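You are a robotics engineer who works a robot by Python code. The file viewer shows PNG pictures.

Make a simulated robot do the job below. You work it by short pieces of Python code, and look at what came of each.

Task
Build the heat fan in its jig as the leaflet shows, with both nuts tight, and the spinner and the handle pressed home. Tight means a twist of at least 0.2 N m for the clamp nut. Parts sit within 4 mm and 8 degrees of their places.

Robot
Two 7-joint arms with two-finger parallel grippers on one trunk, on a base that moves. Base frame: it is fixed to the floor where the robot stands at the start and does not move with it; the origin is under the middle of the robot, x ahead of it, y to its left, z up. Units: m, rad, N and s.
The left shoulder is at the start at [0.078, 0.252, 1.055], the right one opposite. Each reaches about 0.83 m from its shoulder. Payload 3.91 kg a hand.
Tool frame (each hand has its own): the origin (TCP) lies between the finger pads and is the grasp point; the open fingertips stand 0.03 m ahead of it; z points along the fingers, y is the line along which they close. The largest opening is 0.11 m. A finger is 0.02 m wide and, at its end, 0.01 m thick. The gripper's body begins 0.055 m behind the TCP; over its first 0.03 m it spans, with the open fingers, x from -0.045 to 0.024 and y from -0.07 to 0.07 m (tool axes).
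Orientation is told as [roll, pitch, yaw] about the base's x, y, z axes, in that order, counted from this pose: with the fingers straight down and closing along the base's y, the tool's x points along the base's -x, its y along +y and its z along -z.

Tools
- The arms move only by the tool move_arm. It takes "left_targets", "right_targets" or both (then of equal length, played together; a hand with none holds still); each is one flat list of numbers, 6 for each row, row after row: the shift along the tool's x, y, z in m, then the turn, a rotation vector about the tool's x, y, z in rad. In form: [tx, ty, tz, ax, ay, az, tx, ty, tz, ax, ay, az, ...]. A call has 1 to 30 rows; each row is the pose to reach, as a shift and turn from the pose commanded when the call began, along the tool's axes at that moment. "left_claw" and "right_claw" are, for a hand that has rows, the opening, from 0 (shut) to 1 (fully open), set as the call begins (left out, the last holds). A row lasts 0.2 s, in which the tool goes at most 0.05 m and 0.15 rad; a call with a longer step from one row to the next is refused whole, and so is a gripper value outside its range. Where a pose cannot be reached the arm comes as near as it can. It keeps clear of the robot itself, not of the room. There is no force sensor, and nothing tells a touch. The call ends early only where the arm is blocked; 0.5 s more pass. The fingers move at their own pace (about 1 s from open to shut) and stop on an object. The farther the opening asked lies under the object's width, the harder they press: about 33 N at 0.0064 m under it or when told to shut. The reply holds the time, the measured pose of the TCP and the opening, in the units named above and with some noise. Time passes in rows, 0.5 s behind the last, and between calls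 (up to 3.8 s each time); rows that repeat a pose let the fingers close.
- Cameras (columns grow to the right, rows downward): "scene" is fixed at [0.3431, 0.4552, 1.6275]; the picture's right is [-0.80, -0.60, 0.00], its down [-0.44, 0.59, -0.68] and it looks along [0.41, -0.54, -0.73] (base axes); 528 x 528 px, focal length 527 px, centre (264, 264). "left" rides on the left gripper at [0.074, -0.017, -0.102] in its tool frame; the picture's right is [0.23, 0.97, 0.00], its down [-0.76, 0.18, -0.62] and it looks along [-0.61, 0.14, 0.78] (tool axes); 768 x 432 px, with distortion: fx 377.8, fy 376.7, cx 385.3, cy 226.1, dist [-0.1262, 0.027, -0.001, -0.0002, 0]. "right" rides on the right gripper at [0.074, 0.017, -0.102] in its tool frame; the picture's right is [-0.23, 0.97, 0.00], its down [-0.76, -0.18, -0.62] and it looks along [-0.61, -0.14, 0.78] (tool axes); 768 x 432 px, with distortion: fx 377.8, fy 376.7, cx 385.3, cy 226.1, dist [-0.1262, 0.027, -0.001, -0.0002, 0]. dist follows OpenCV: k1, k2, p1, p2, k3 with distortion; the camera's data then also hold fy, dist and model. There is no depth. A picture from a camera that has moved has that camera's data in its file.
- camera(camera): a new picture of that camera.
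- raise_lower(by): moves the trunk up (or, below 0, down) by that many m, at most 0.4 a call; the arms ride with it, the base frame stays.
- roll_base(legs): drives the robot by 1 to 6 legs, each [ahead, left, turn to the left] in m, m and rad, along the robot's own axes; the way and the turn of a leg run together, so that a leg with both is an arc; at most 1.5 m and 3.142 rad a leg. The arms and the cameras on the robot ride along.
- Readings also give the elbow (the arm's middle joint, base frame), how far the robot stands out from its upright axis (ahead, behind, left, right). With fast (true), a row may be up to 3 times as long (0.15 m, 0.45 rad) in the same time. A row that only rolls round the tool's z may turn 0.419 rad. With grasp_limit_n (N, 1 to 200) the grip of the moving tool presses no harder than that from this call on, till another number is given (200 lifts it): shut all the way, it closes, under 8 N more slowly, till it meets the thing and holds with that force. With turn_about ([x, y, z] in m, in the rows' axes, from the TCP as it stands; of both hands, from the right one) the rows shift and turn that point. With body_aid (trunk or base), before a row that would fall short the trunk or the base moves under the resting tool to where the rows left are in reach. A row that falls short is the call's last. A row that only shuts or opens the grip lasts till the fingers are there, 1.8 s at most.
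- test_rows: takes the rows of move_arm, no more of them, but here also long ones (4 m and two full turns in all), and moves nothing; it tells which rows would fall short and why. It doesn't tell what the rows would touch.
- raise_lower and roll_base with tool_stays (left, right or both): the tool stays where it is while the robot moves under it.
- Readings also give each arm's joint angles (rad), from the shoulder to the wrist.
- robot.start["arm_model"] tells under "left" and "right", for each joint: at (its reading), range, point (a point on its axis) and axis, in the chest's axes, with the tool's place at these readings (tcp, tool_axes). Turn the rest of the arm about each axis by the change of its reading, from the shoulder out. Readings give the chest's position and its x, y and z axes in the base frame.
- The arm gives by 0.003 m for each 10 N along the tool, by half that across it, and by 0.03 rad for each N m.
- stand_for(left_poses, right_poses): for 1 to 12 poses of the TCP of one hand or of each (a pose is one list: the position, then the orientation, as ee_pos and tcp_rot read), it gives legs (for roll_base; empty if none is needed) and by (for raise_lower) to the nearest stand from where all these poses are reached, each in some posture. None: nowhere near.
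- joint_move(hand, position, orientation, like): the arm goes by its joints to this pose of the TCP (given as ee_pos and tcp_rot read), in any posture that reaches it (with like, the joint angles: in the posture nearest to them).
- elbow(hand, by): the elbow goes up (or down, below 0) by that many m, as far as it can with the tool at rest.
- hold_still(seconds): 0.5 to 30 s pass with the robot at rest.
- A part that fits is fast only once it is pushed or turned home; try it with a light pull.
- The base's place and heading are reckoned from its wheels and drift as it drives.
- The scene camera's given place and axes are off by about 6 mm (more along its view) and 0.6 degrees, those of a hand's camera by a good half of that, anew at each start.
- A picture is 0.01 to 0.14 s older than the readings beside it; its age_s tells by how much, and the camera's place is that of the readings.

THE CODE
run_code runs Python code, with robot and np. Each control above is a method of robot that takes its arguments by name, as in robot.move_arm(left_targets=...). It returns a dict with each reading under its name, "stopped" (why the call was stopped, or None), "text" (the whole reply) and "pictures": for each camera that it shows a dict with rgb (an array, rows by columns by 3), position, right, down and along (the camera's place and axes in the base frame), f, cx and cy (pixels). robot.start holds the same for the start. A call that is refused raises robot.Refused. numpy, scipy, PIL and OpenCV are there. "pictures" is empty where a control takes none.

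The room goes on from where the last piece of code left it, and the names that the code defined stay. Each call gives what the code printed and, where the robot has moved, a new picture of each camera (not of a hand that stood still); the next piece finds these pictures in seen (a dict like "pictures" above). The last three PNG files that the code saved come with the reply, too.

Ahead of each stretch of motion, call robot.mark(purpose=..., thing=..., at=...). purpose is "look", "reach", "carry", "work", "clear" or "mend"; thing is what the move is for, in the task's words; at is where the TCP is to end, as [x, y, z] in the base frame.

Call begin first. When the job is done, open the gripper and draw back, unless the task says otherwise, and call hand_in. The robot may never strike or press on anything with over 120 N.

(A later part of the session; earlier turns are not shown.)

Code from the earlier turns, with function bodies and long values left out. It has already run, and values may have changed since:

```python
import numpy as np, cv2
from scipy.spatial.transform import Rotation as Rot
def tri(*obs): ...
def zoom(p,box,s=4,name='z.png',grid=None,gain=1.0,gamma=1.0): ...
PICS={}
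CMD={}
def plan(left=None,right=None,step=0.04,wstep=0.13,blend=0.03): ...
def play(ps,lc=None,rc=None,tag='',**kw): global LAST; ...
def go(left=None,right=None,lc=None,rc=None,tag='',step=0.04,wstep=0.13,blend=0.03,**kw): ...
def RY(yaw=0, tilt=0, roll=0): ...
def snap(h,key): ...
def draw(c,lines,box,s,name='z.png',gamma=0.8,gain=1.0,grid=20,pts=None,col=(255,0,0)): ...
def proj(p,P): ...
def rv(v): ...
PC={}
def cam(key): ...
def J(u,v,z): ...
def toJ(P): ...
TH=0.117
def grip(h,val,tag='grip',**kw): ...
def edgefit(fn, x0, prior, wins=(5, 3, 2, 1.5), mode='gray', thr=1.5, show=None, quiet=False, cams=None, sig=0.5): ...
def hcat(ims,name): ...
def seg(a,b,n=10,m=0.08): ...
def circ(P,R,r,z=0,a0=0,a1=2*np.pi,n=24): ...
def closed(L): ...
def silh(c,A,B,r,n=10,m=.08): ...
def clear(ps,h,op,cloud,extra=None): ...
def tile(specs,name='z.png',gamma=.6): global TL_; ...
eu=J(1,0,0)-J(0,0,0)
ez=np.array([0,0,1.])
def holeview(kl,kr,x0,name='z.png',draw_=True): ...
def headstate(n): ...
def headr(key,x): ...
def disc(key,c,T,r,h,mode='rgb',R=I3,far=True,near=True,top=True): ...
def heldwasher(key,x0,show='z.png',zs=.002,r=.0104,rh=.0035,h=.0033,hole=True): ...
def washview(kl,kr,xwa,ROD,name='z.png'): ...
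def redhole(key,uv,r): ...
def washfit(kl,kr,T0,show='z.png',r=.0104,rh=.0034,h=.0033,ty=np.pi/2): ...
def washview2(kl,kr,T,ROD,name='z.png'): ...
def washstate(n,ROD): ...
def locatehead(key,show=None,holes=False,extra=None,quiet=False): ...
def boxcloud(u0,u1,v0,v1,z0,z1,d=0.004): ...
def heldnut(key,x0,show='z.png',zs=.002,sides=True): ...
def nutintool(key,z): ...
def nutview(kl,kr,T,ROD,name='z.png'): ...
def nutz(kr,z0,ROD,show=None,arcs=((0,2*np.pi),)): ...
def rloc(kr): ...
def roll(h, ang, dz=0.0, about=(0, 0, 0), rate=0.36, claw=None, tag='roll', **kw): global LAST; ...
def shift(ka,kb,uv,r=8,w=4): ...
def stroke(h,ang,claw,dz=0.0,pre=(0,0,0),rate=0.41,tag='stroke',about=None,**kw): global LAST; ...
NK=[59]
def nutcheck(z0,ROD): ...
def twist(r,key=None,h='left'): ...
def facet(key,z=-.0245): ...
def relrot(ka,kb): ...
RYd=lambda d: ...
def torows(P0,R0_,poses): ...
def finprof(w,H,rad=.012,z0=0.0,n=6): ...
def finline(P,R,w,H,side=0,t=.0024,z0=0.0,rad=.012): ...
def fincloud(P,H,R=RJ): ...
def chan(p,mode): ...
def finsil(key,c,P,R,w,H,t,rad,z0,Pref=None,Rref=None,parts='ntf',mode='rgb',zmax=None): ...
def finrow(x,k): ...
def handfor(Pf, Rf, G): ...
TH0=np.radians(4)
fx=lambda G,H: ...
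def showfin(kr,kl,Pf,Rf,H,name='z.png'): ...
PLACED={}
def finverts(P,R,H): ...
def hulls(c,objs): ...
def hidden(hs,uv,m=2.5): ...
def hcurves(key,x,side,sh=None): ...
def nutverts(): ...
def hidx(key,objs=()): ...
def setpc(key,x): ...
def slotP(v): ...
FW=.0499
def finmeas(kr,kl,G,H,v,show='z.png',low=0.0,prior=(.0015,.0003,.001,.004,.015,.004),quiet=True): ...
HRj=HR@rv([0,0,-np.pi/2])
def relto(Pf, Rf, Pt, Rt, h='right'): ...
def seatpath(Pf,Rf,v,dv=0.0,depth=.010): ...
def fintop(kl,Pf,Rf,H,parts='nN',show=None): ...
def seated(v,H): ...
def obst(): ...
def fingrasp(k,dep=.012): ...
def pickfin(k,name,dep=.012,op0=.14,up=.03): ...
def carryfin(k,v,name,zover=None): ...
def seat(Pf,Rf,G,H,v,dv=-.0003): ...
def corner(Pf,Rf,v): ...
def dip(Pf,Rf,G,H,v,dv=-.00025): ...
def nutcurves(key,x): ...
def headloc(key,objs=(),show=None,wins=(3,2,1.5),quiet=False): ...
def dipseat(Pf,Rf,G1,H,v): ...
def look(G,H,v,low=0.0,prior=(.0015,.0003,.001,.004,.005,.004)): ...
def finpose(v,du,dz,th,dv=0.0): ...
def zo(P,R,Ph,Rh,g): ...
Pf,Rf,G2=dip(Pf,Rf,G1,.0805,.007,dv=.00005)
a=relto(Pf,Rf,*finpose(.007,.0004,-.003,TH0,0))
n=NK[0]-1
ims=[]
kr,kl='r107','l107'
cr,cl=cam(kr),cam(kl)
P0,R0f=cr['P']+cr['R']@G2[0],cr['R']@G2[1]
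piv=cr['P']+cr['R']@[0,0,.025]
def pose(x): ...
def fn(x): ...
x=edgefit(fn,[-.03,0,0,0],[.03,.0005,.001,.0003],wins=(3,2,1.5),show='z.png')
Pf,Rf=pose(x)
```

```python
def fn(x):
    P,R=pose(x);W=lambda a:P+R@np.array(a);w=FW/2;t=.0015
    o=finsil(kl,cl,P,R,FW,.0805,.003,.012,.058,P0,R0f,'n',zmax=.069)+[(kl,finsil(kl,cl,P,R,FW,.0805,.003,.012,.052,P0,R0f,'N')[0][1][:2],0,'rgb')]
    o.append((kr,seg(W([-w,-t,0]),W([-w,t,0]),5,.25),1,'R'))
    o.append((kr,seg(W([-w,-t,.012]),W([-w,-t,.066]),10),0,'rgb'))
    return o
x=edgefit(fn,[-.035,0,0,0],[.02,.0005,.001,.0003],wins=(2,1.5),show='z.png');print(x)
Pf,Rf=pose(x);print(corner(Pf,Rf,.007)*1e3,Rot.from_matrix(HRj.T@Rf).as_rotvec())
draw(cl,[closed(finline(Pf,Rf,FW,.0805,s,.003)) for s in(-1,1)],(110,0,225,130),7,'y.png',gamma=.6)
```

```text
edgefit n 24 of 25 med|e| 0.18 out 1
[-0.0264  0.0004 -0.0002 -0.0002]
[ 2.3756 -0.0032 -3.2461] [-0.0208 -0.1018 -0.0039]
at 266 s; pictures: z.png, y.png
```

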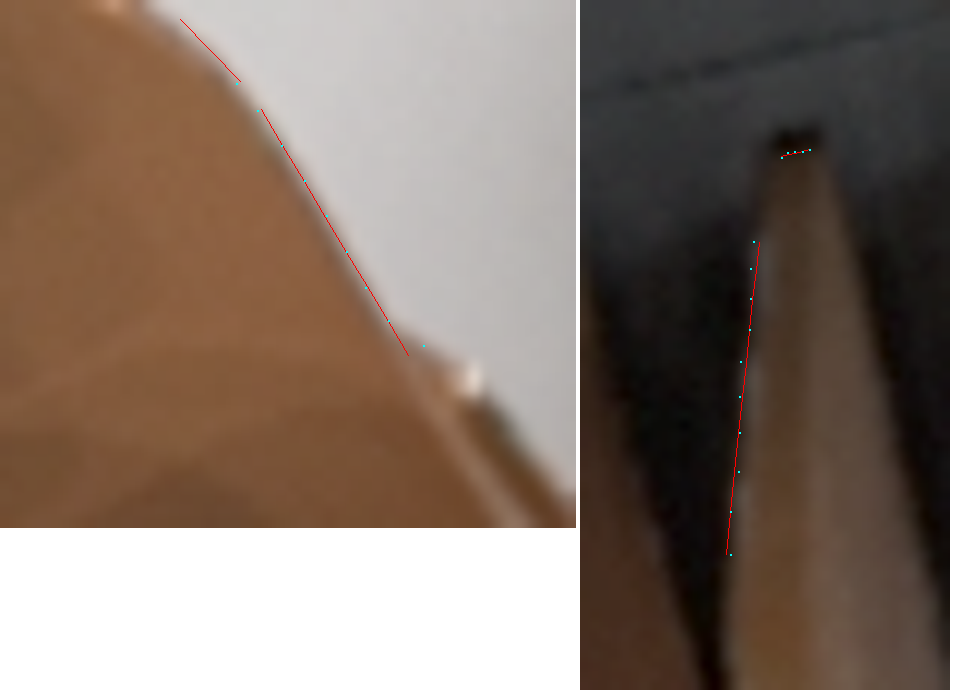

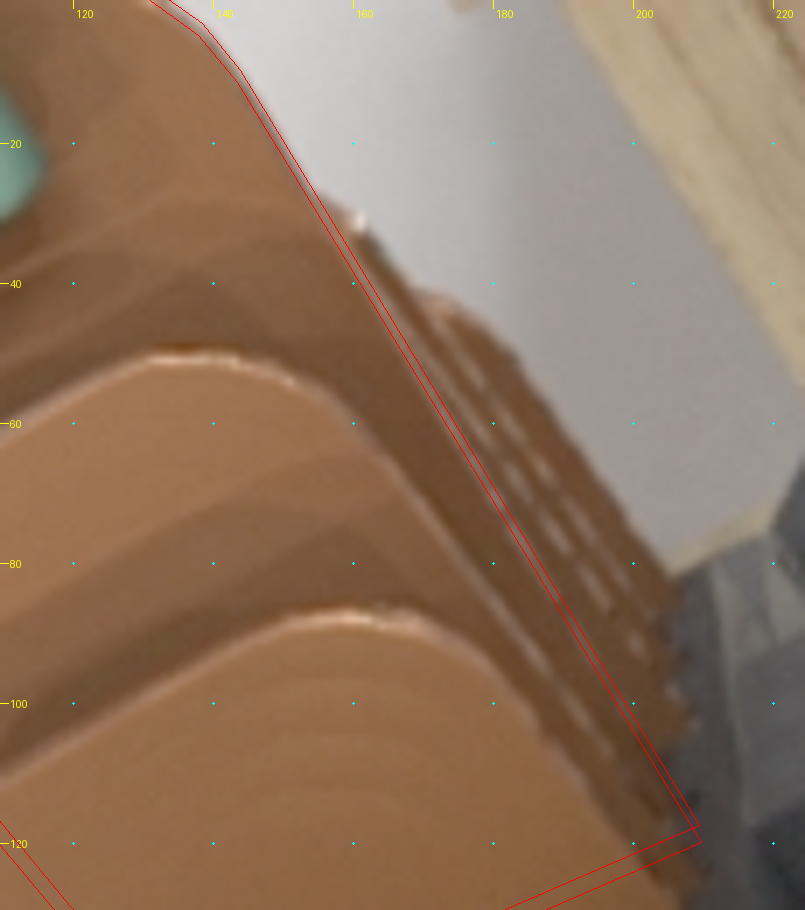

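```python
Pf=Pf+Rf@[.0005,0,-.002];G4=(cr['R'].T@(Pf-cr['P']),cr['R'].T@Rf)
P,R=CMD['right']
go(right=[(P+.0023*ez,R,.002,0),(P+.0023*ez-.0026*eu,R,.002)],tag='slide')
n=NK[0];NK[0]+=1;kr,kl='r%d'%n,'l%d'%n;snap('right',kr);snap('left',kl)
c=cam(kr);fv=finverts(c['P']+c['R']@G4[0],c['R']@G4[1],.0805);headloc(kr,[fv]);headloc(kl,[fv]);cr,cl=cam(kr),cam(kl)
Pf,Rf=cr['P']+cr['R']@G4[0],cr['R']@G4[1];print(corner(Pf,Rf,.007)*1e3)
L=[closed(finline(Pf,Rf,FW,.0805,s,.003)) for s in(-1,1)]
hcat([draw(cl,L,(110,0,225,130),7,None,gamma=.6),zoom(cr,(366,52,396,100),18,None,gamma=.45,grid=5)],'y.png')
```

```text
right cmd [ 0.6801 -0.0767  1.0671] [-0.03  -0.072  0.114] | meas-cmd mm [0.8 0.5 0.4] fk-cmd [0.5 1.9 2.2] rot [ 0.002  0.    -0.006] open 0.0027 q [ 2.59  0.18 -1.51  1.58 -1.2   1.72 -1.69]
t 267.0 stopped None chest [0.2912, -0.1323, 1.0698]
edgefit n 44 of 48 med|e| 0.18 out 5
headloc r108 [-0.1 -0.3 -0.  -0.1  0.   0.8]
edgefit n 36 of 36 med|e| 0.19 out 0
headloc l108 [-0.3  0.  -0.8 -1.2  1.7  1.9]
[ 0.9202  0.4528 -4.3893]
at 267 s; pictures: scene, y.png
```

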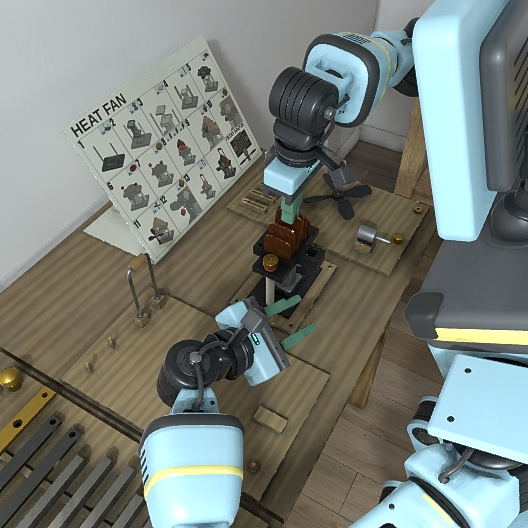

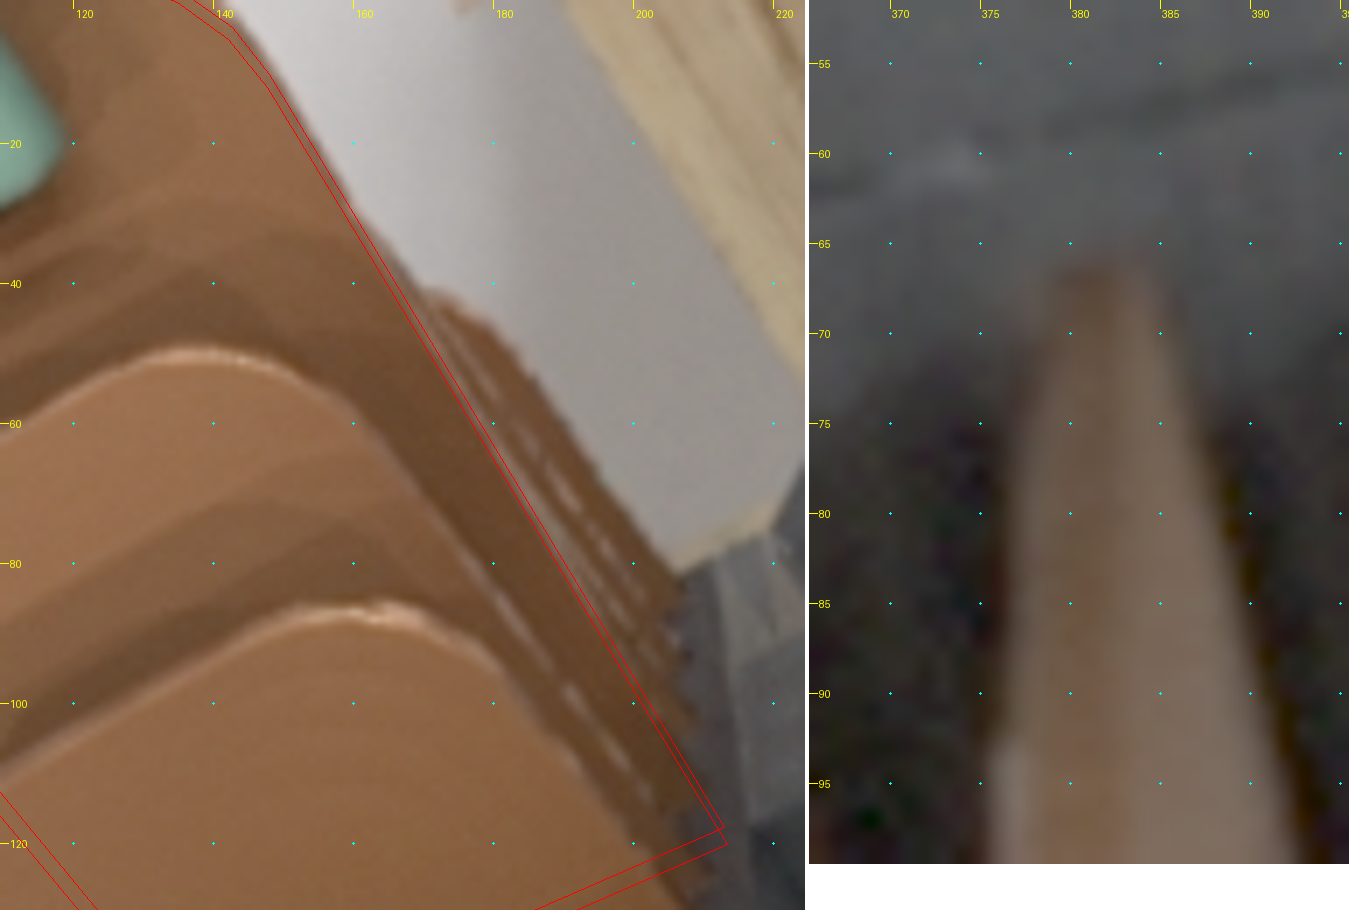

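```python
Pf=Pf+Rf@[-.0005,0,.0003];G5=(cr['R'].T@(Pf-cr['P']),cr['R'].T@Rf)
w=[(*relto(Pf,Rf,*finpose(.007,.0003,-.0045,0.04,.0002)),.003,0),(*relto(Pf,Rf,*finpose(.007,.0003,-.0055,0,.0002)),.003,0),(*relto(Pf,Rf,*finpose(.007,.0005,-.0128,0,.0002)),.004)]
go(right=w,tag='seat',wstep=.04)
n=NK[0];NK[0]+=1;kr,kl='r%d'%n,'l%d'%n;snap('right',kr);snap('left',kl)
c=cam(kr);fv=finverts(c['P']+c['R']@G5[0],c['R']@G5[1],.0805);headloc(kr,[fv]);headloc(kl,[fv]);cr,cl=cam(kr),cam(kl)
Pf,Rf=cr['P']+cr['R']@G5[0],cr['R']@G5[1];print(corner(Pf,Rf,.007)*1e3)
L=[closed(finline(Pf,Rf,FW,.0805,s,.003)) for s in(-1,1)]
hcat([draw(cl,L,(70,0,225,130),6,None,gamma=.6),zoom(cr,(330,50,450,190),5,None,gamma=.5)],'y.png')
```

```text
right cmd [ 0.6901 -0.0762  1.0566] [-0.026  0.027  0.115] | meas-cmd mm [0.4 1.  3.4] fk-cmd [0.6 1.5 4.2] rot [ 0.002  0.001 -0.003] open 0.0027 q [ 2.54  0.16 -1.5   1.49 -1.16  1.75 -1.75]
t 268.7 stopped None chest [0.2909, -0.1323, 1.0699]
edgefit n 31 of 48 med|e| 0.11 out 3
headloc r109 [-0.2 -0.2 -0.3 -0.3 -0.2  1. ]
edgefit n 36 of 36 med|e| 0.2 out 0
headloc l109 [-0.3 -0.  -0.9 -1.2  1.3  1.8]
[ -0.0122   0.1337 -10.4884]
at 269 s; pictures: scene, right, y.png
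```

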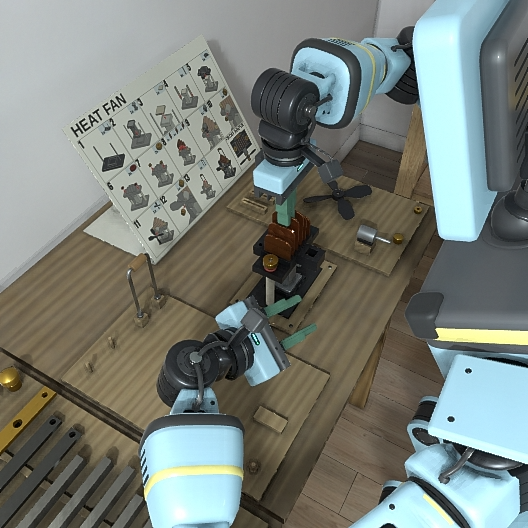

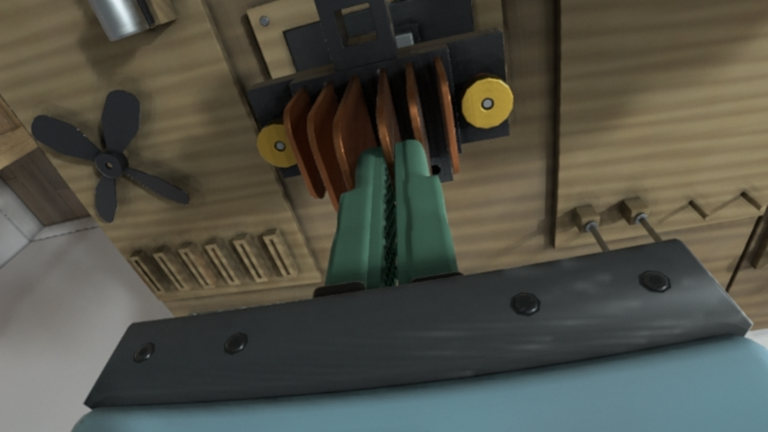

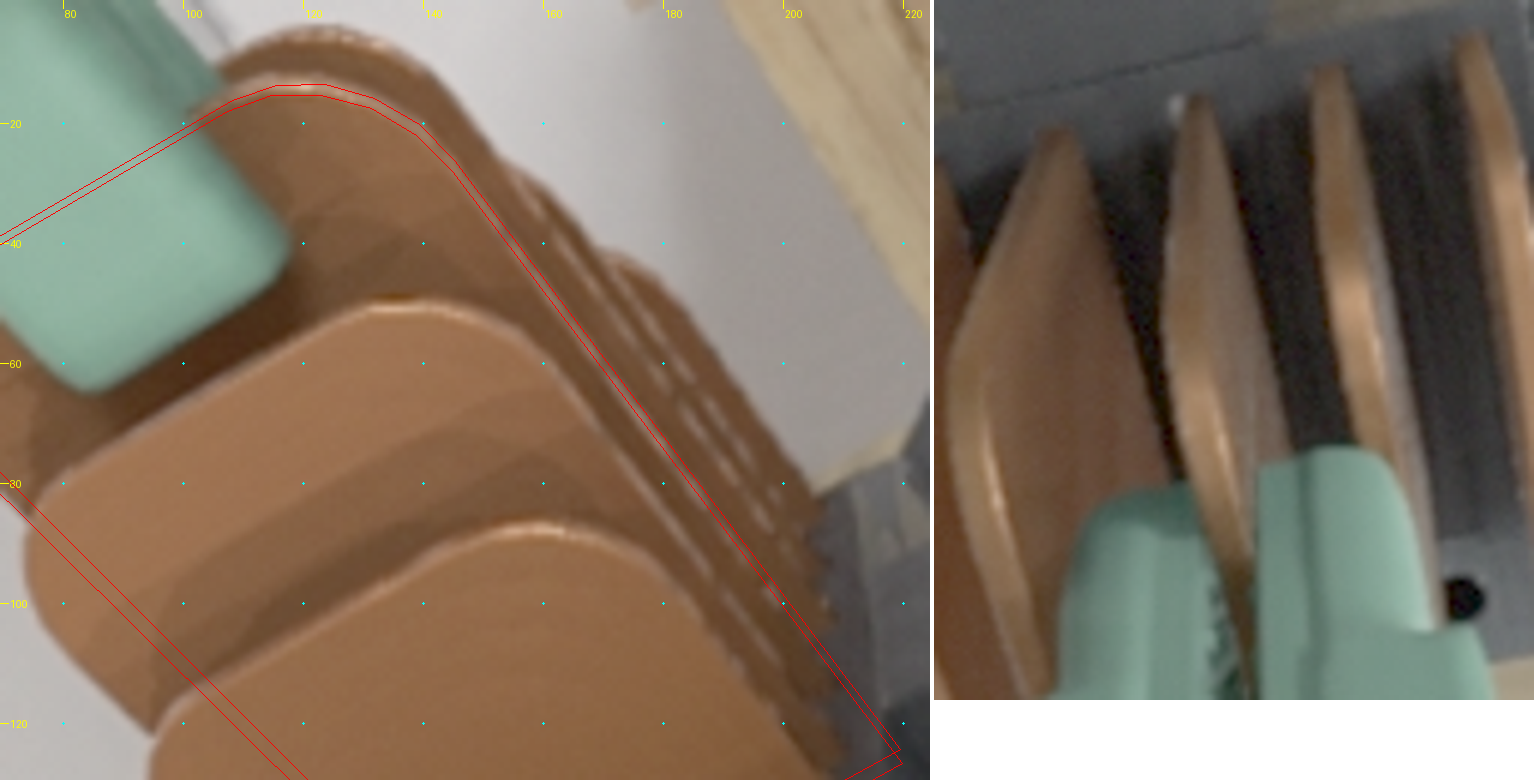

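```python
PLACED[.007]=seated(.007,.081);LEAN=0
tile([('l67',(150,160,290,260),5),('l70',(20,55,220,225),4)],'z.png')
tile([('l109',(265,5,365,115),7),('s10',(345,195,430,260),9)],'y.png')
tile([('r109',(20,0,200,230),4),('r1',(230,0,420,200),4)],'x.png')
```

```text
at 269 s; pictures: z.png, y.png, x.png
```

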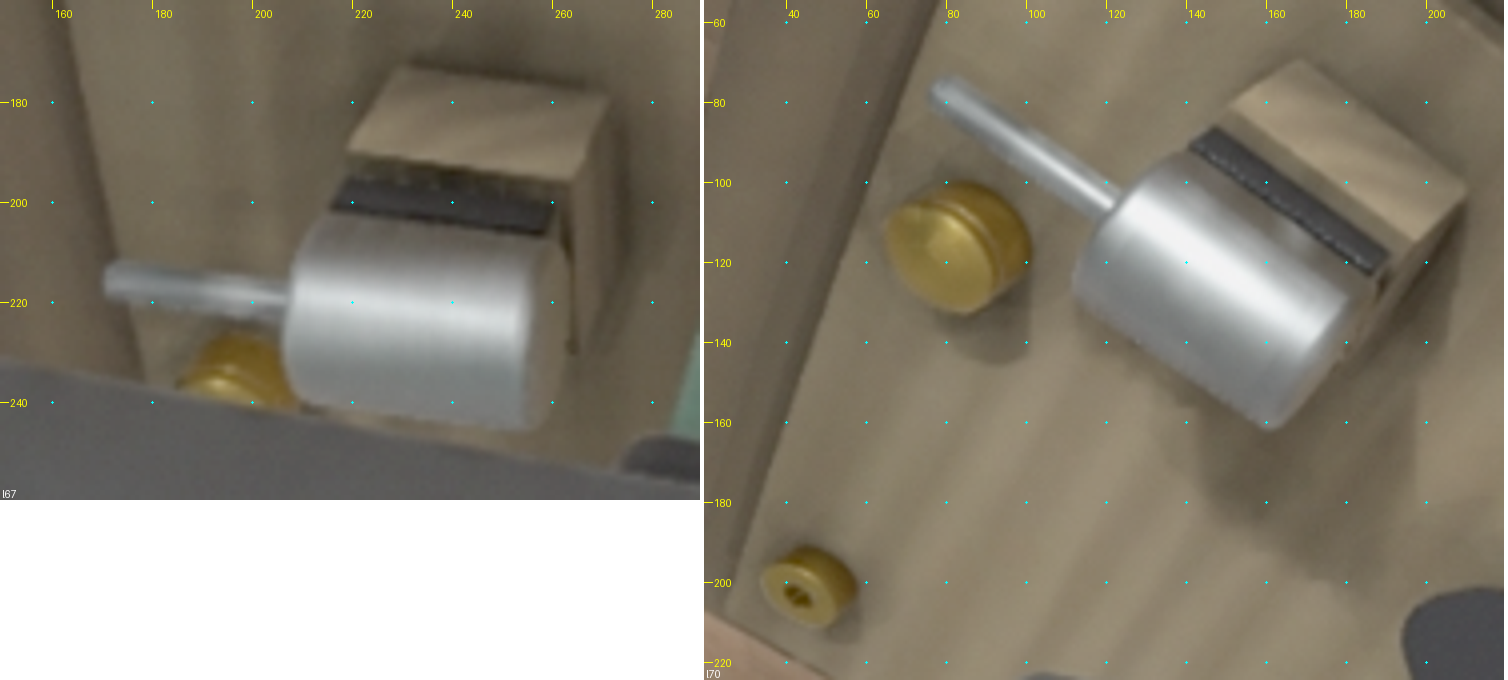

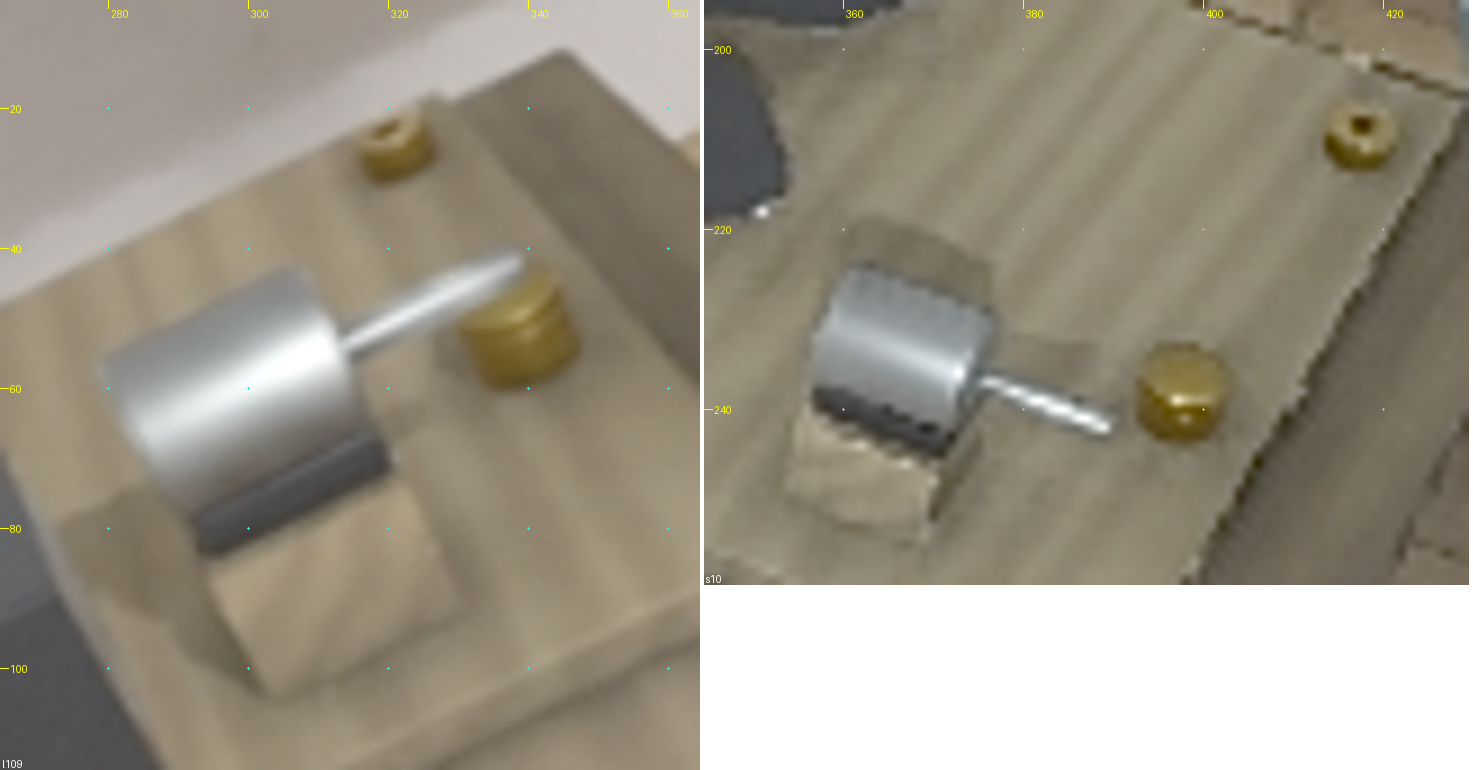

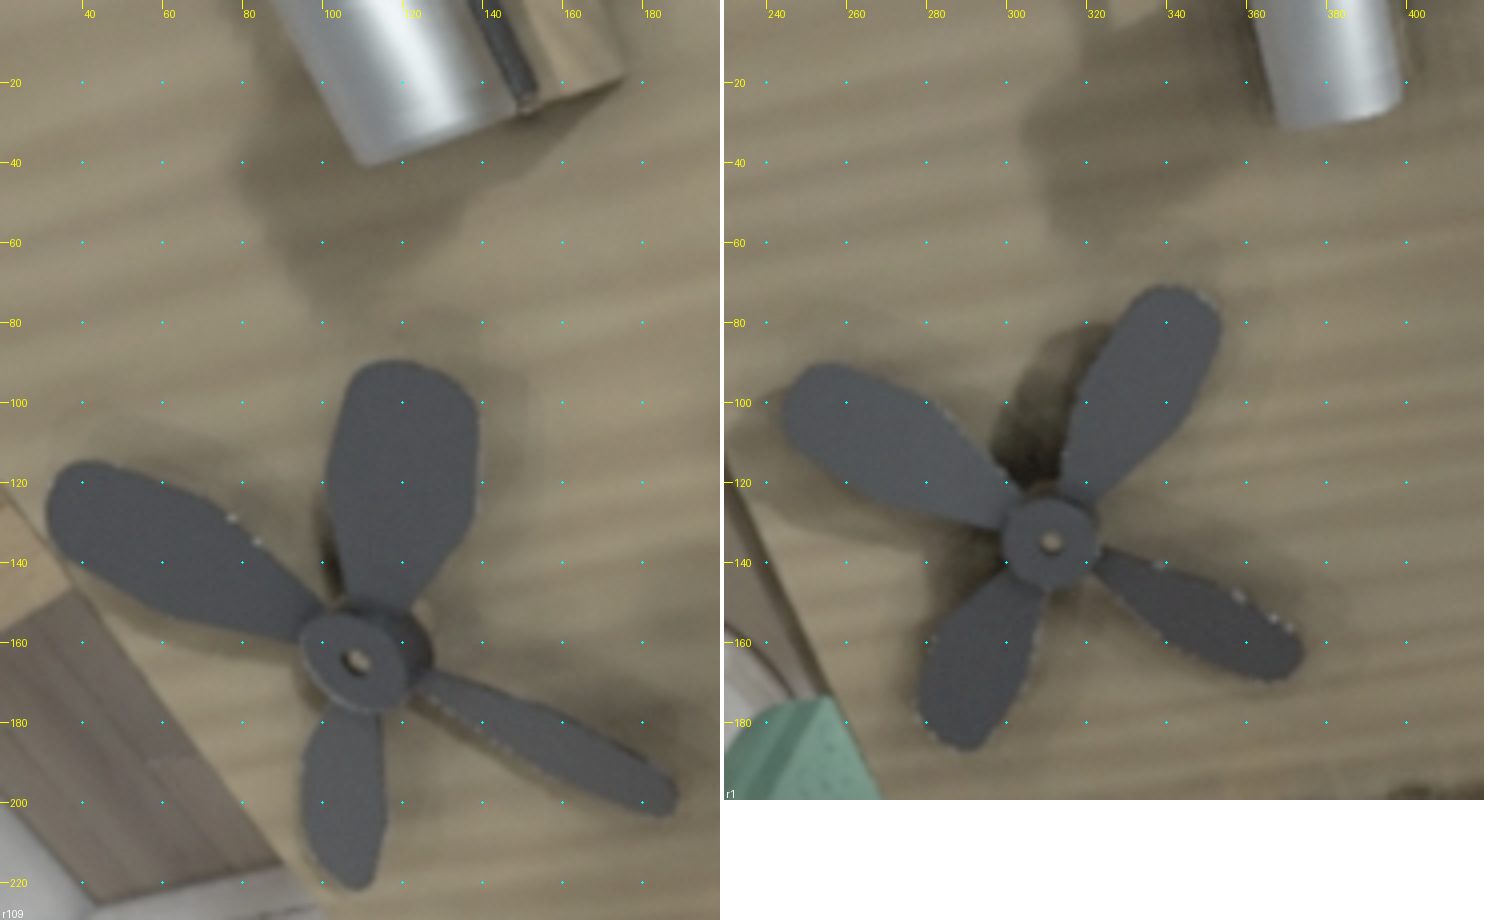

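```python
C={k:cam(k) for k in('l67','l70','l109','r109','s10','l66','r1')}
tip,e=tri((C['l67'],(170.5,215.5)),(C['l70'],(77,76)),(C['l109'],(339,42)),(C['s10'],(389.7,242)));print('tip',toJ(tip),e)
root,e=tri((C['l109'],(312.5,54.5)),(C['s10'],(374.5,236.5)),(C['l70'],(124,107)));print('root',toJ(root),e)
for nm,o in dict(holder_nl=[('l67',(219,189)),('l70',(150,80)),('l109',(321,72.5))],holder_fl=[('l67',(263.5,196)),('l70',(197,114)),('l109',(293.5,85))],foot_top_nl=[('l67',(215.5,201.5)),('l70',(140.5,91)),('l109',(318,65.5))],foot_bot_nl=[('l67',(218.5,194)),('l70',(146.5,85.5)),('l109',(320.5,71.5))],foot_top_fl=[('l67',(258,207)),('l70',(186,123.5)),('l109',(291.5,78.5))],bot_nl=[('l67',(228.5,173)),('l70',(168.5,69)),('l109',(330.5,92))]).items():
    X,e=tri(*[(C[k],uv) for k,uv in o]);print(nm,toJ(X).round(4),e)
def motpose(x): return J(x[0],x[1],x[2]),Rot.from_euler('z',TH+x[3]).as_matrix()
def fn(x):
    P,R=motpose(x);a=R[:,0];o=[]
    for k,sides in(('l67',(0,1)),('l70',(0,1)),('l109',(0,1)),('r109',(0,1))):
        c=C[k];B=silh(c,P-a*x[5]/2,P+a*x[5]/2,x[4],8,.12)
        top=max(B,key=lambda L:L[0][2] if k!='zz' else 0)
        o.append((k,top if k!='r109' else top[4:],0,'rgb'))
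        if k!='r109': o+=[(k,L,0,'rgb') for L in silh(c,P-a*(x[5]/2+(.022 if k=='l109' else .027)),P-a*(x[5]/2+.003),x[6],8)]
        # end rims
        Rc2=R@rv([0,np.pi/2,0]);v=Rc2.T@(c['position']-P);an=np.arctan2(v[1],v[0])
        for sg in(-1,1):
            if k=='r109' and sg<0: continue
            if (c['position']-(P+sg*a*x[5]/2))@a*sg<0: o.append((k,circ(P+sg*a*x[5]/2,Rc2,x[4]-.0002,0,an-.9,an+.9,8),0,'rgb'))
    return o
x0=[toJ(root)[0]+.015,toJ(root)[1],root[2],-.02,.014,.03,.0025]
x=edgefit(fn,x0,[.002,.002,.002,.03,.002,.003,.0005],wins=(5,3,2,1.5),show='z.png');print(x);MX=x
```

```text
tip [-0.1414 -0.1621  0.8989] [0.001, 0.0015, 0.0002, 0.0006]
root [-0.1105 -0.1603  0.9001] [0.0003, 0.0006, 0.0006]
holder_nl [-0.1088 -0.1437  0.8856] [0.0002, 0.0006, 0.0005]
holder_fl [-0.0766 -0.1441  0.8867] [0.0006, 0.001, 0.001]
foot_top_nl [-0.1096 -0.1506  0.8911] [0.0009, 0.001, 0.0003]
foot_bot_nl [-0.1095 -0.1488  0.8847] [0.0006, 0.0007, 0.0002]
foot_top_fl [-0.0787 -0.1509  0.8914] [0.0009, 0.0009, 0.0003]
bot_nl [-0.1096 -0.1455  0.8597] [0.0011, 0.0013, 0.0003]
Traceback (most recent call last):
  File "code161", line 21, in <module>
    x=edgefit(fn,x0,[.002,.002,.002,.03,.002,.003,.0005],wins=(5,3,2,1.5),show='z.png');print(x);MX=x
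  File "code32", line 33, in edgefit
    s_=least_squares(f,x,x_scale=prior,loss='cauchy',f_scale=1.5);x=s_.x
  File "code32", line 32, in f
    def f(x): return np.r_[np.concatenate([(((proj(cs[c[0]],c[1])-q)*n).sum(1))[ok] for c,(q,n,ok) in zip(fn(x),tg)])/sig,(x-x0)/prior]
                                              ~~~~~~~~~~~~~~~~~~~^~
ValueError: operands could not be broadcast together with shapes (8,2) (4,2)
at 269 s; pictures: none, as the robot has not moved
```

```python
def cylcurves(k,c,P,R,r,Lm,Pref,Rref,top=True,ends=(-1,1),md='rgb'):
    a=R[:,0];o=[];B0=silh(c,Pref-Rref[:,0]*.015,Pref+Rref[:,0]*.015,.014,8,.12);i=int(B0[1][0][2]>B0[0][0][2])
    B=silh(c,P-a*Lm/2,P+a*Lm/2,r,8,.12)
    o+=[(k,B[i],0,md)] if top else [(k,b,0,md) for b in B]
    Rc2=R@rv([0,np.pi/2,0]);v=(Rref@rv([0,np.pi/2,0])).T@(c['position']-Pref);an=np.arctan2(v[1],v[0])
    for sg in ends:
        if (c['position']-(Pref+sg*Rref[:,0]*.015))@Rref[:,0]*sg<0: o.append((k,circ(P+sg*a*Lm/2,Rc2,r-.0003,0,an-.9,an+.9,8),0,md))
    return o
Pr0,Rr0=motpose(x0)
def fn(x):
    P,R=motpose(x);a=R[:,0];o=[]
    for k in('l67','l70','l109','r109'):
        c=C[k];o+=cylcurves(k,c,P,R,x[4],x[5],Pr0,Rr0,ends=(1,) if k=='r109' else(-1,1))
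        if k!='r109': o+=[(k,L,0,'rgb') for L in silh(c,P-a*(x[5]/2+(.018 if k=='l109' else .027)),P-a*(x[5]/2+.004),x[6],8)]
    return o
x=edgefit(fn,x0,[.002,.002,.002,.03,.002,.003,.0005],wins=(5,3,2,1.5),show='z.png');print(x);MX=x
```

```text
edgefit n 97 of 112 med|e| 0.17 out 3
[-0.094  -0.163   0.8978 -0.0174  0.0152  0.0321  0.    ]
at 269 s; pictures: none, as the robot has not moved
```

```python
def motlines(P,R,c,r=.015,Lm=.032,rs=.0025,Ls=.031,zf=.0135,peg=None):
    a=R[:,0];Rc2=R@rv([0,np.pi/2,0])
    L=[closed(circ(P+s*a*Lm/2,Rc2,r)) for s in(-1,1)]+silh(c,P-a*Lm/2,P+a*Lm/2,r,2,0)+silh(c,P-a*(Lm/2+Ls),P-a*Lm/2,rs,2,0)+[closed(circ(P-a*(Lm/2+Ls),Rc2,rs))]
    B=lambda hx,hy,z:P+np.array([[-hx,-hy,z],[hx,-hy,z],[hx,hy,z],[-hx,hy,z],[-hx,-hy,z]])@R.T
    L+=[B(.0155,.013,-zf),B(.0155,.013,-zf+.006)]
    if peg: L+=[B(peg[0],peg[0],-zf),B(peg[0],peg[0],-zf-peg[1])]
    return L
P,R=motpose(MX)
hcat([draw(C['l67'],motlines(P,R,C['l67']),(150,160,290,260),5,None,grid=None),draw(C['l70'],motlines(P,R,C['l70']),(60,55,220,180),4,None,grid=None)],'z.png')
hcat([draw(C['l109'],motlines(P,R,C['l109']),(265,25,355,115),8,None,grid=None),draw(C['r109'],motlines(P,R,C['r109']),(70,0,190,60),6,None,grid=None)],'y.png')
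```

```text
at 269 s; pictures: z.png, y.png
```

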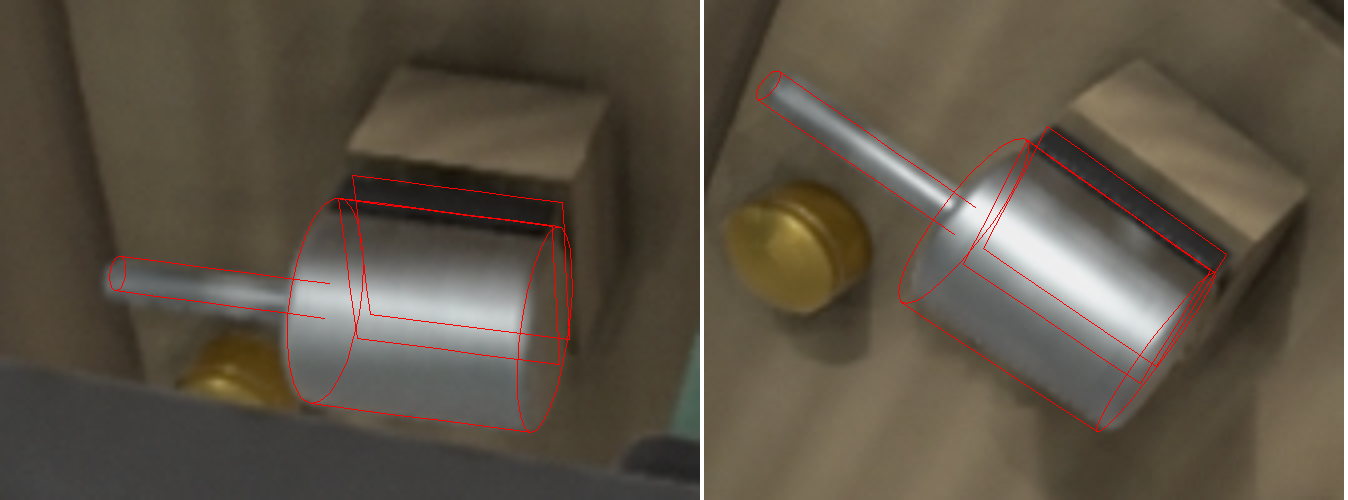

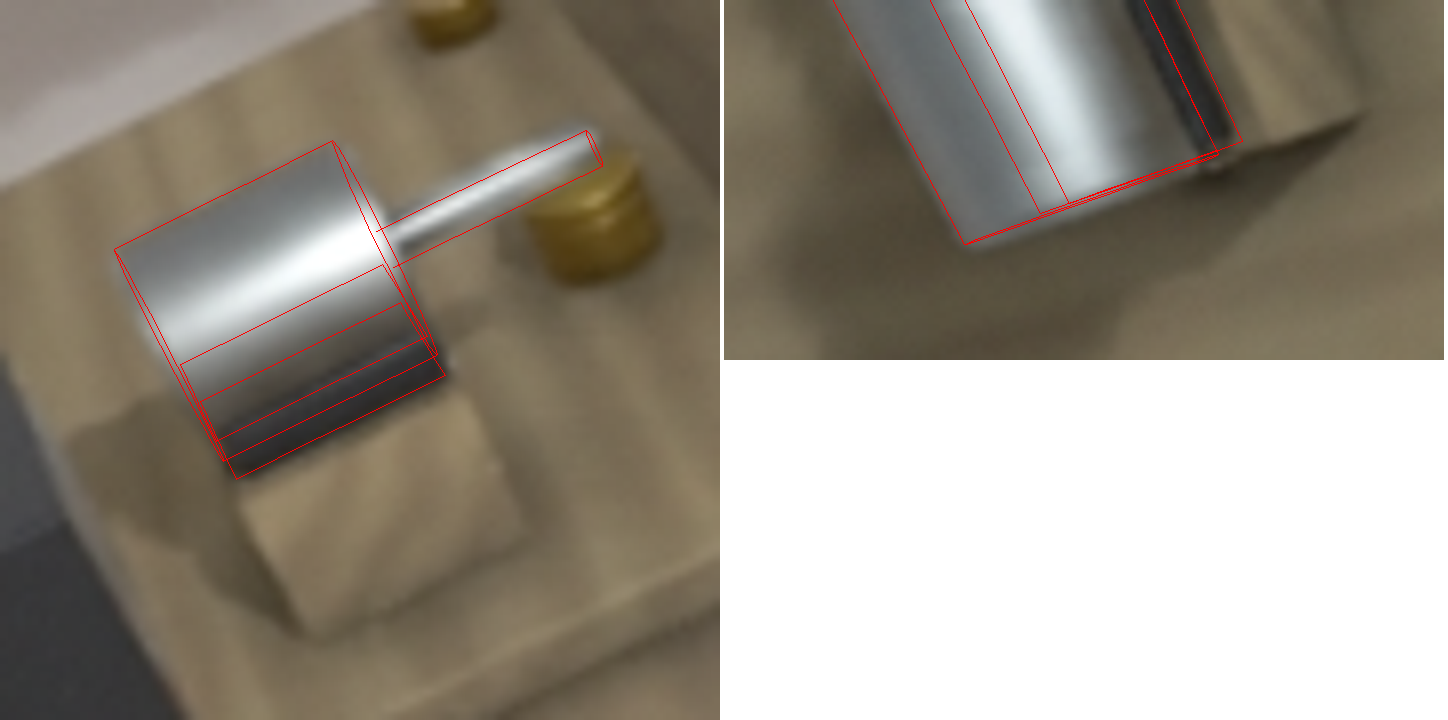

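```python
MP=J(-.094,-.162,.899);MYAW=-.017
P,R=CMD['right'];P1=P+.022*ez
HVm=MP+[0,0,.0297+.022]
w=[(P1+.012*ez-.004*eu,R,.03,.012),(J(-.05,-.11,1.07),RY(MYAW),.045,.04),(HVm+.03*ez,RY(MYAW),.04,.02),(HVm,RY(MYAW),.025)]
sv=CMD['right'];CMD['right']=(P1,R);psm=plan(right=w);CMD['right']=sv
print(clear(psm,'right',.044,obst()))
full=[(P1,R)]+psm['right']+[(MP+[0,0,.024],RY(MYAW)),(J(-.07,-.1,1.05),RY(0)),(J(-.048,0,1.05),RY(0)),(J(-.048,0,1.008),RY(0))]
print(robot.test_rows(right_targets=torows(P,R,full))['text'])
```

```text
[20, 11, 36, 55, 59, 64, 61, 54]
every row is in reach
at 269 s; pictures: scene
```

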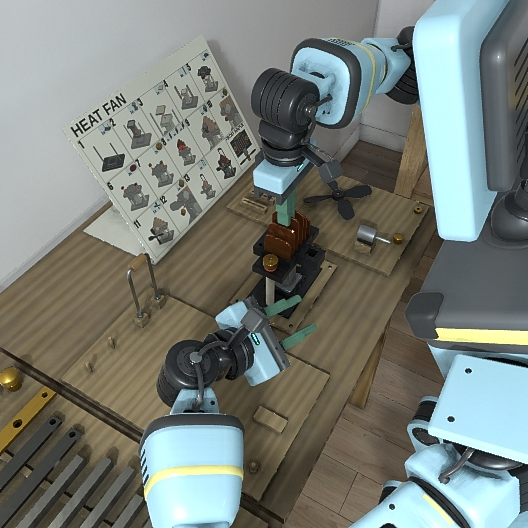

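```python
robot.mark(purpose='clear',thing='tall fin',at=P1.tolist())
grip('right',0.06)
go(right=[(P1,R,.015)],tag='up')
robot.mark(purpose='reach',thing='motor',at=(MP+[0,0,.024]).tolist())
w=[(J(-.03,-.05,1.092),R,.04,.03),(J(-.08,-.14,1.04),RY(MYAW),.045,.04),(HVm+.03*ez,RY(MYAW),.04,.02),(HVm,RY(MYAW),.025)]
ps=plan(right=w);print(clear(ps,'right',.044,obst()))
play(ps,rc=.40,tag='to motor')
snap('right','r110');snap('left','l110');snap('scene','s12')
c=cam('r110');P,R=motpose(np.r_[toJ(MP),MYAW])
draw(c,motlines(P,R,c,r=.014),(280,0,500,200),5,'z.png')
zoom(PICS['l110'],(20,0,260,230),4,'y.png',gamma=.7)
```

```text
right cmd [ 0.6901 -0.0762  1.0566] [-0.026  0.027  0.115] | meas-cmd mm [ 0.   1.9 -0.5] fk-cmd [0.9 1.2 1.2] rot [ 0.002  0.001 -0.003] open 0.0074 q [ 2.54  0.17 -1.51  1.5  -1.16  1.75 -1.75]
t 269.3 stopped None chest [0.291, -0.1323, 1.0697]
right cmd [ 0.6901 -0.0762  1.0786] [-0.026  0.027  0.115] | meas-cmd mm [0.5 1.3 0.9] fk-cmd [0.9 1.  1.2] rot [ 0.003  0.001 -0.003] open 0.0074 q [ 2.57  0.16 -1.48  1.46 -1.14  1.79 -1.77]
t 270.1 stopped None chest [0.291, -0.1322, 1.0698]
[12, 18, 36, 59, 69, 66, 61, 54]
right cmd [ 0.6187 -0.2569  0.9507] [0.  0.  0.1] | meas-cmd mm [-0.2  1.8  1.2] fk-cmd [-0.4  2.   1.3] rot [ 0.002  0.002 -0.004] open 0.0445 q [ 2.4   0.78 -1.56  2.3  -1.3   1.59 -1.6 ]
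t 272.0 stopped None chest [0.291, -0.1322, 1.0702]
at 272 s; pictures: scene, right, z.png, y.png
```

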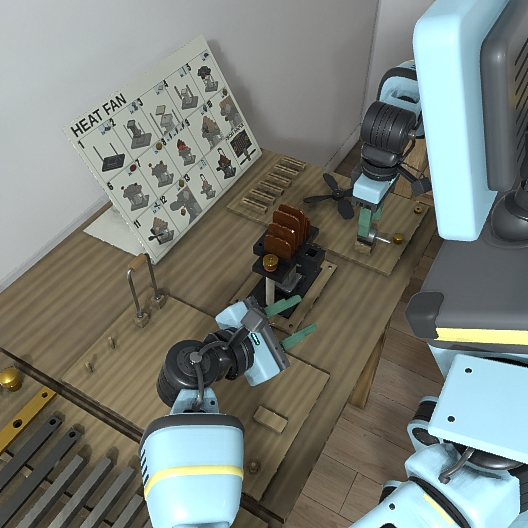

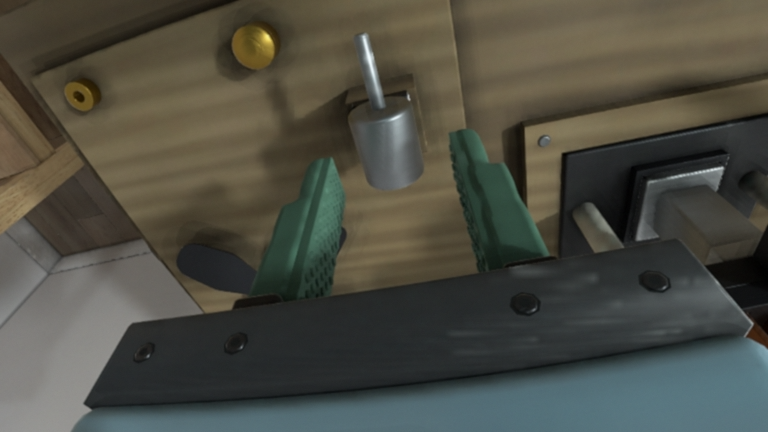

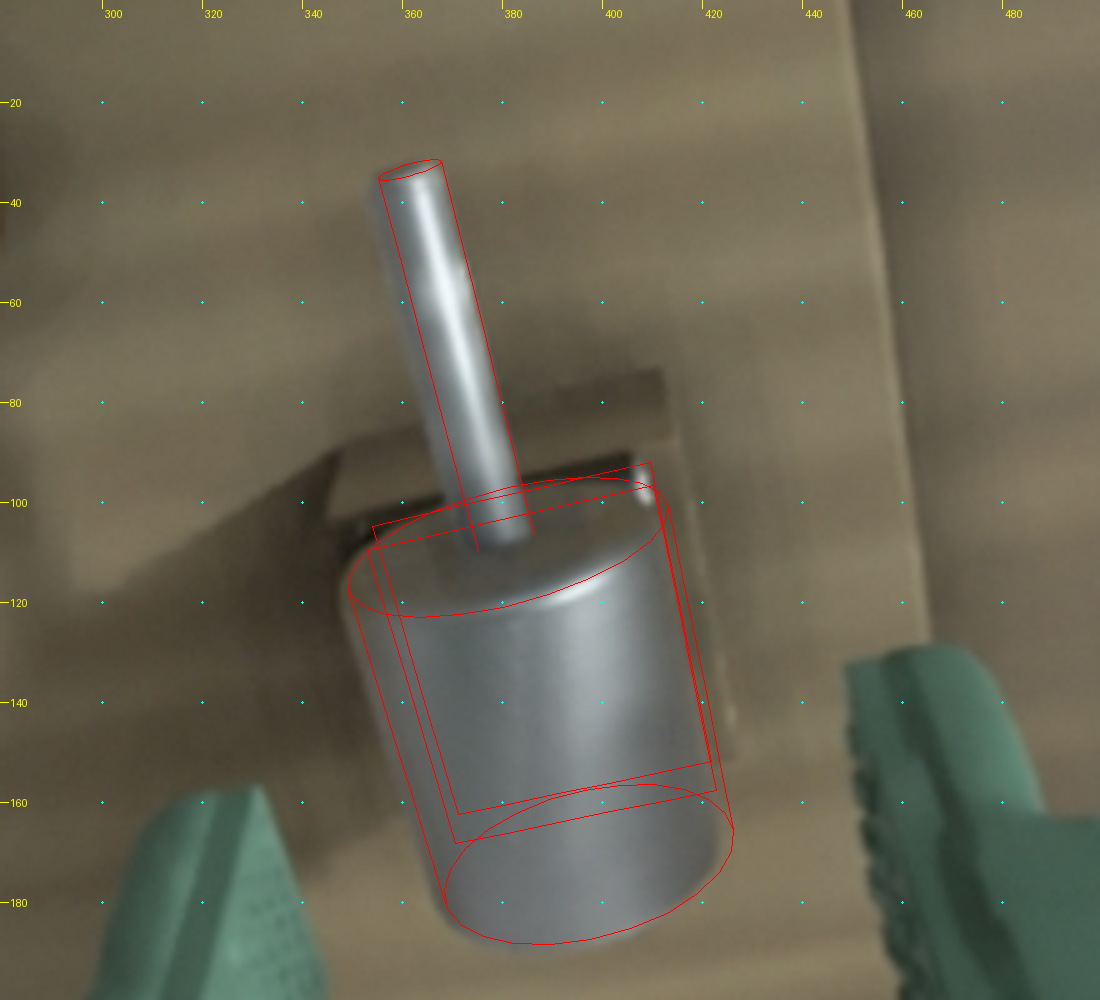

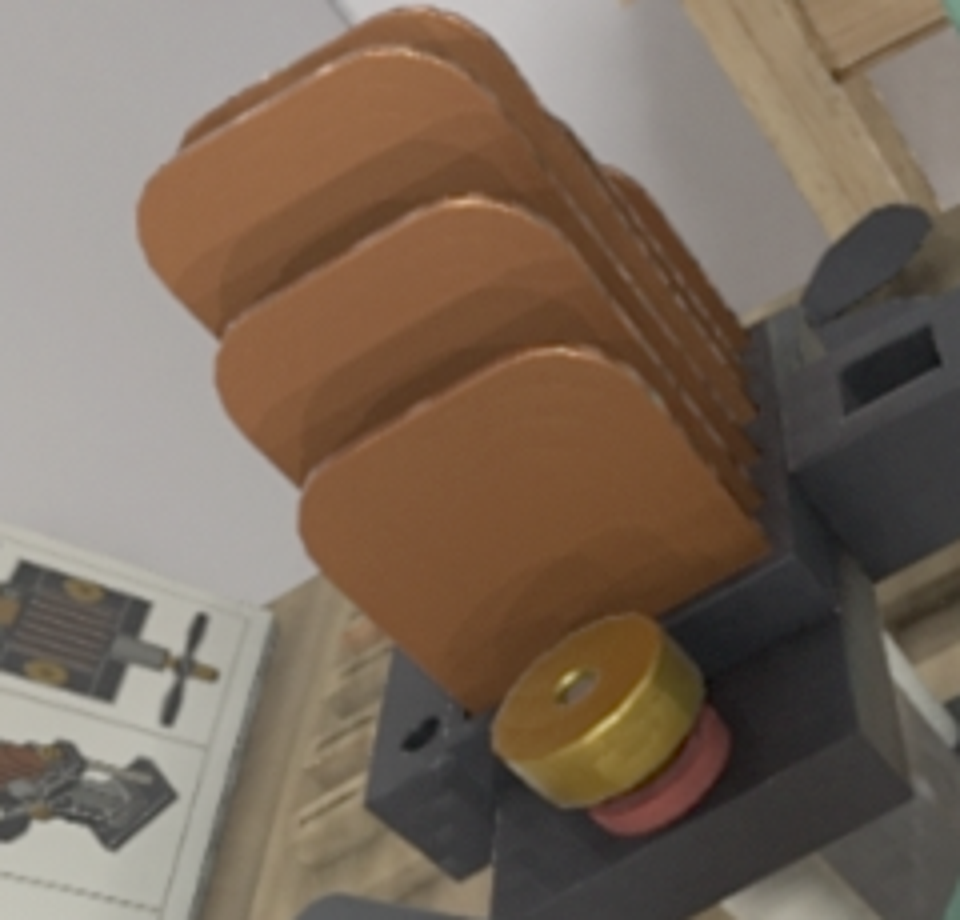

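```python
c=cam('r110');Pr0,Rr0=motpose(np.r_[toJ(MP),MYAW])
def fn(x):
    P,R=motpose(x);a=R[:,0]
    return cylcurves('r110',c,P,R,x[4],x[5],Pr0,Rr0,top=False)+[('r110',L,0,'rgb') for L in silh(c,P-a*(x[5]/2+.029),P-a*(x[5]/2+.004),x[6],10)]+[('l110',cv[1],0,'rgb') for cv in cylcurves('l110',cam('l110'),P,R,x[4],x[5],Pr0,Rr0,ends=(-1,))[1:]]
x=edgefit(fn,[*toJ(MP),MYAW,.014,.032,.003],[.001,.002,.0005,.02,.0005,.001,.0005],wins=(3,2,1.5),show='z.png');print(x);MX=x
Pm,Rm=motpose(x)
d=(Pm-c['P'])*[1,1,0];print(d)
P,R=CMD['right'];Rg=RY(x[3]+.003)
Pg=P+d+[0,0,(Pm[2]+.0297-.006)-c['P'][2]]
go(right=[(Pg+.015*ez,Rg,.015,.005),(Pg,Rg,.012)],tag='down motor')
snap('right','r111');c=cam('r111');print((c['P']-Pm)*1e3)
draw(c,motlines(Pm,Rm,c,r=.014,rs=.003),(280,30,500,240),4,'y.png')
```

```text
edgefit n 51 of 52 med|e| 0.19 out 1
[-0.0934 -0.163   0.899  -0.0189  0.0141  0.0319  0.0031]
[ 0.0008 -0.0027 -0.    ]
right cmd [ 0.6195 -0.2595  0.9216] [0.    0.    0.101] | meas-cmd mm [-0.5 -0.1  1.6] fk-cmd [-0.2  1.3  1. ] rot [ 0.002  0.002 -0.005] open 0.0445 q [ 2.34  0.8  -1.6   2.32 -1.38  1.56 -1.6 ]
t 272.9 stopped None chest [0.291, -0.1323, 1.0701]
[-0.1459 -0.7693 23.7166]
at 273 s; pictures: scene, right, z.png, y.png
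```

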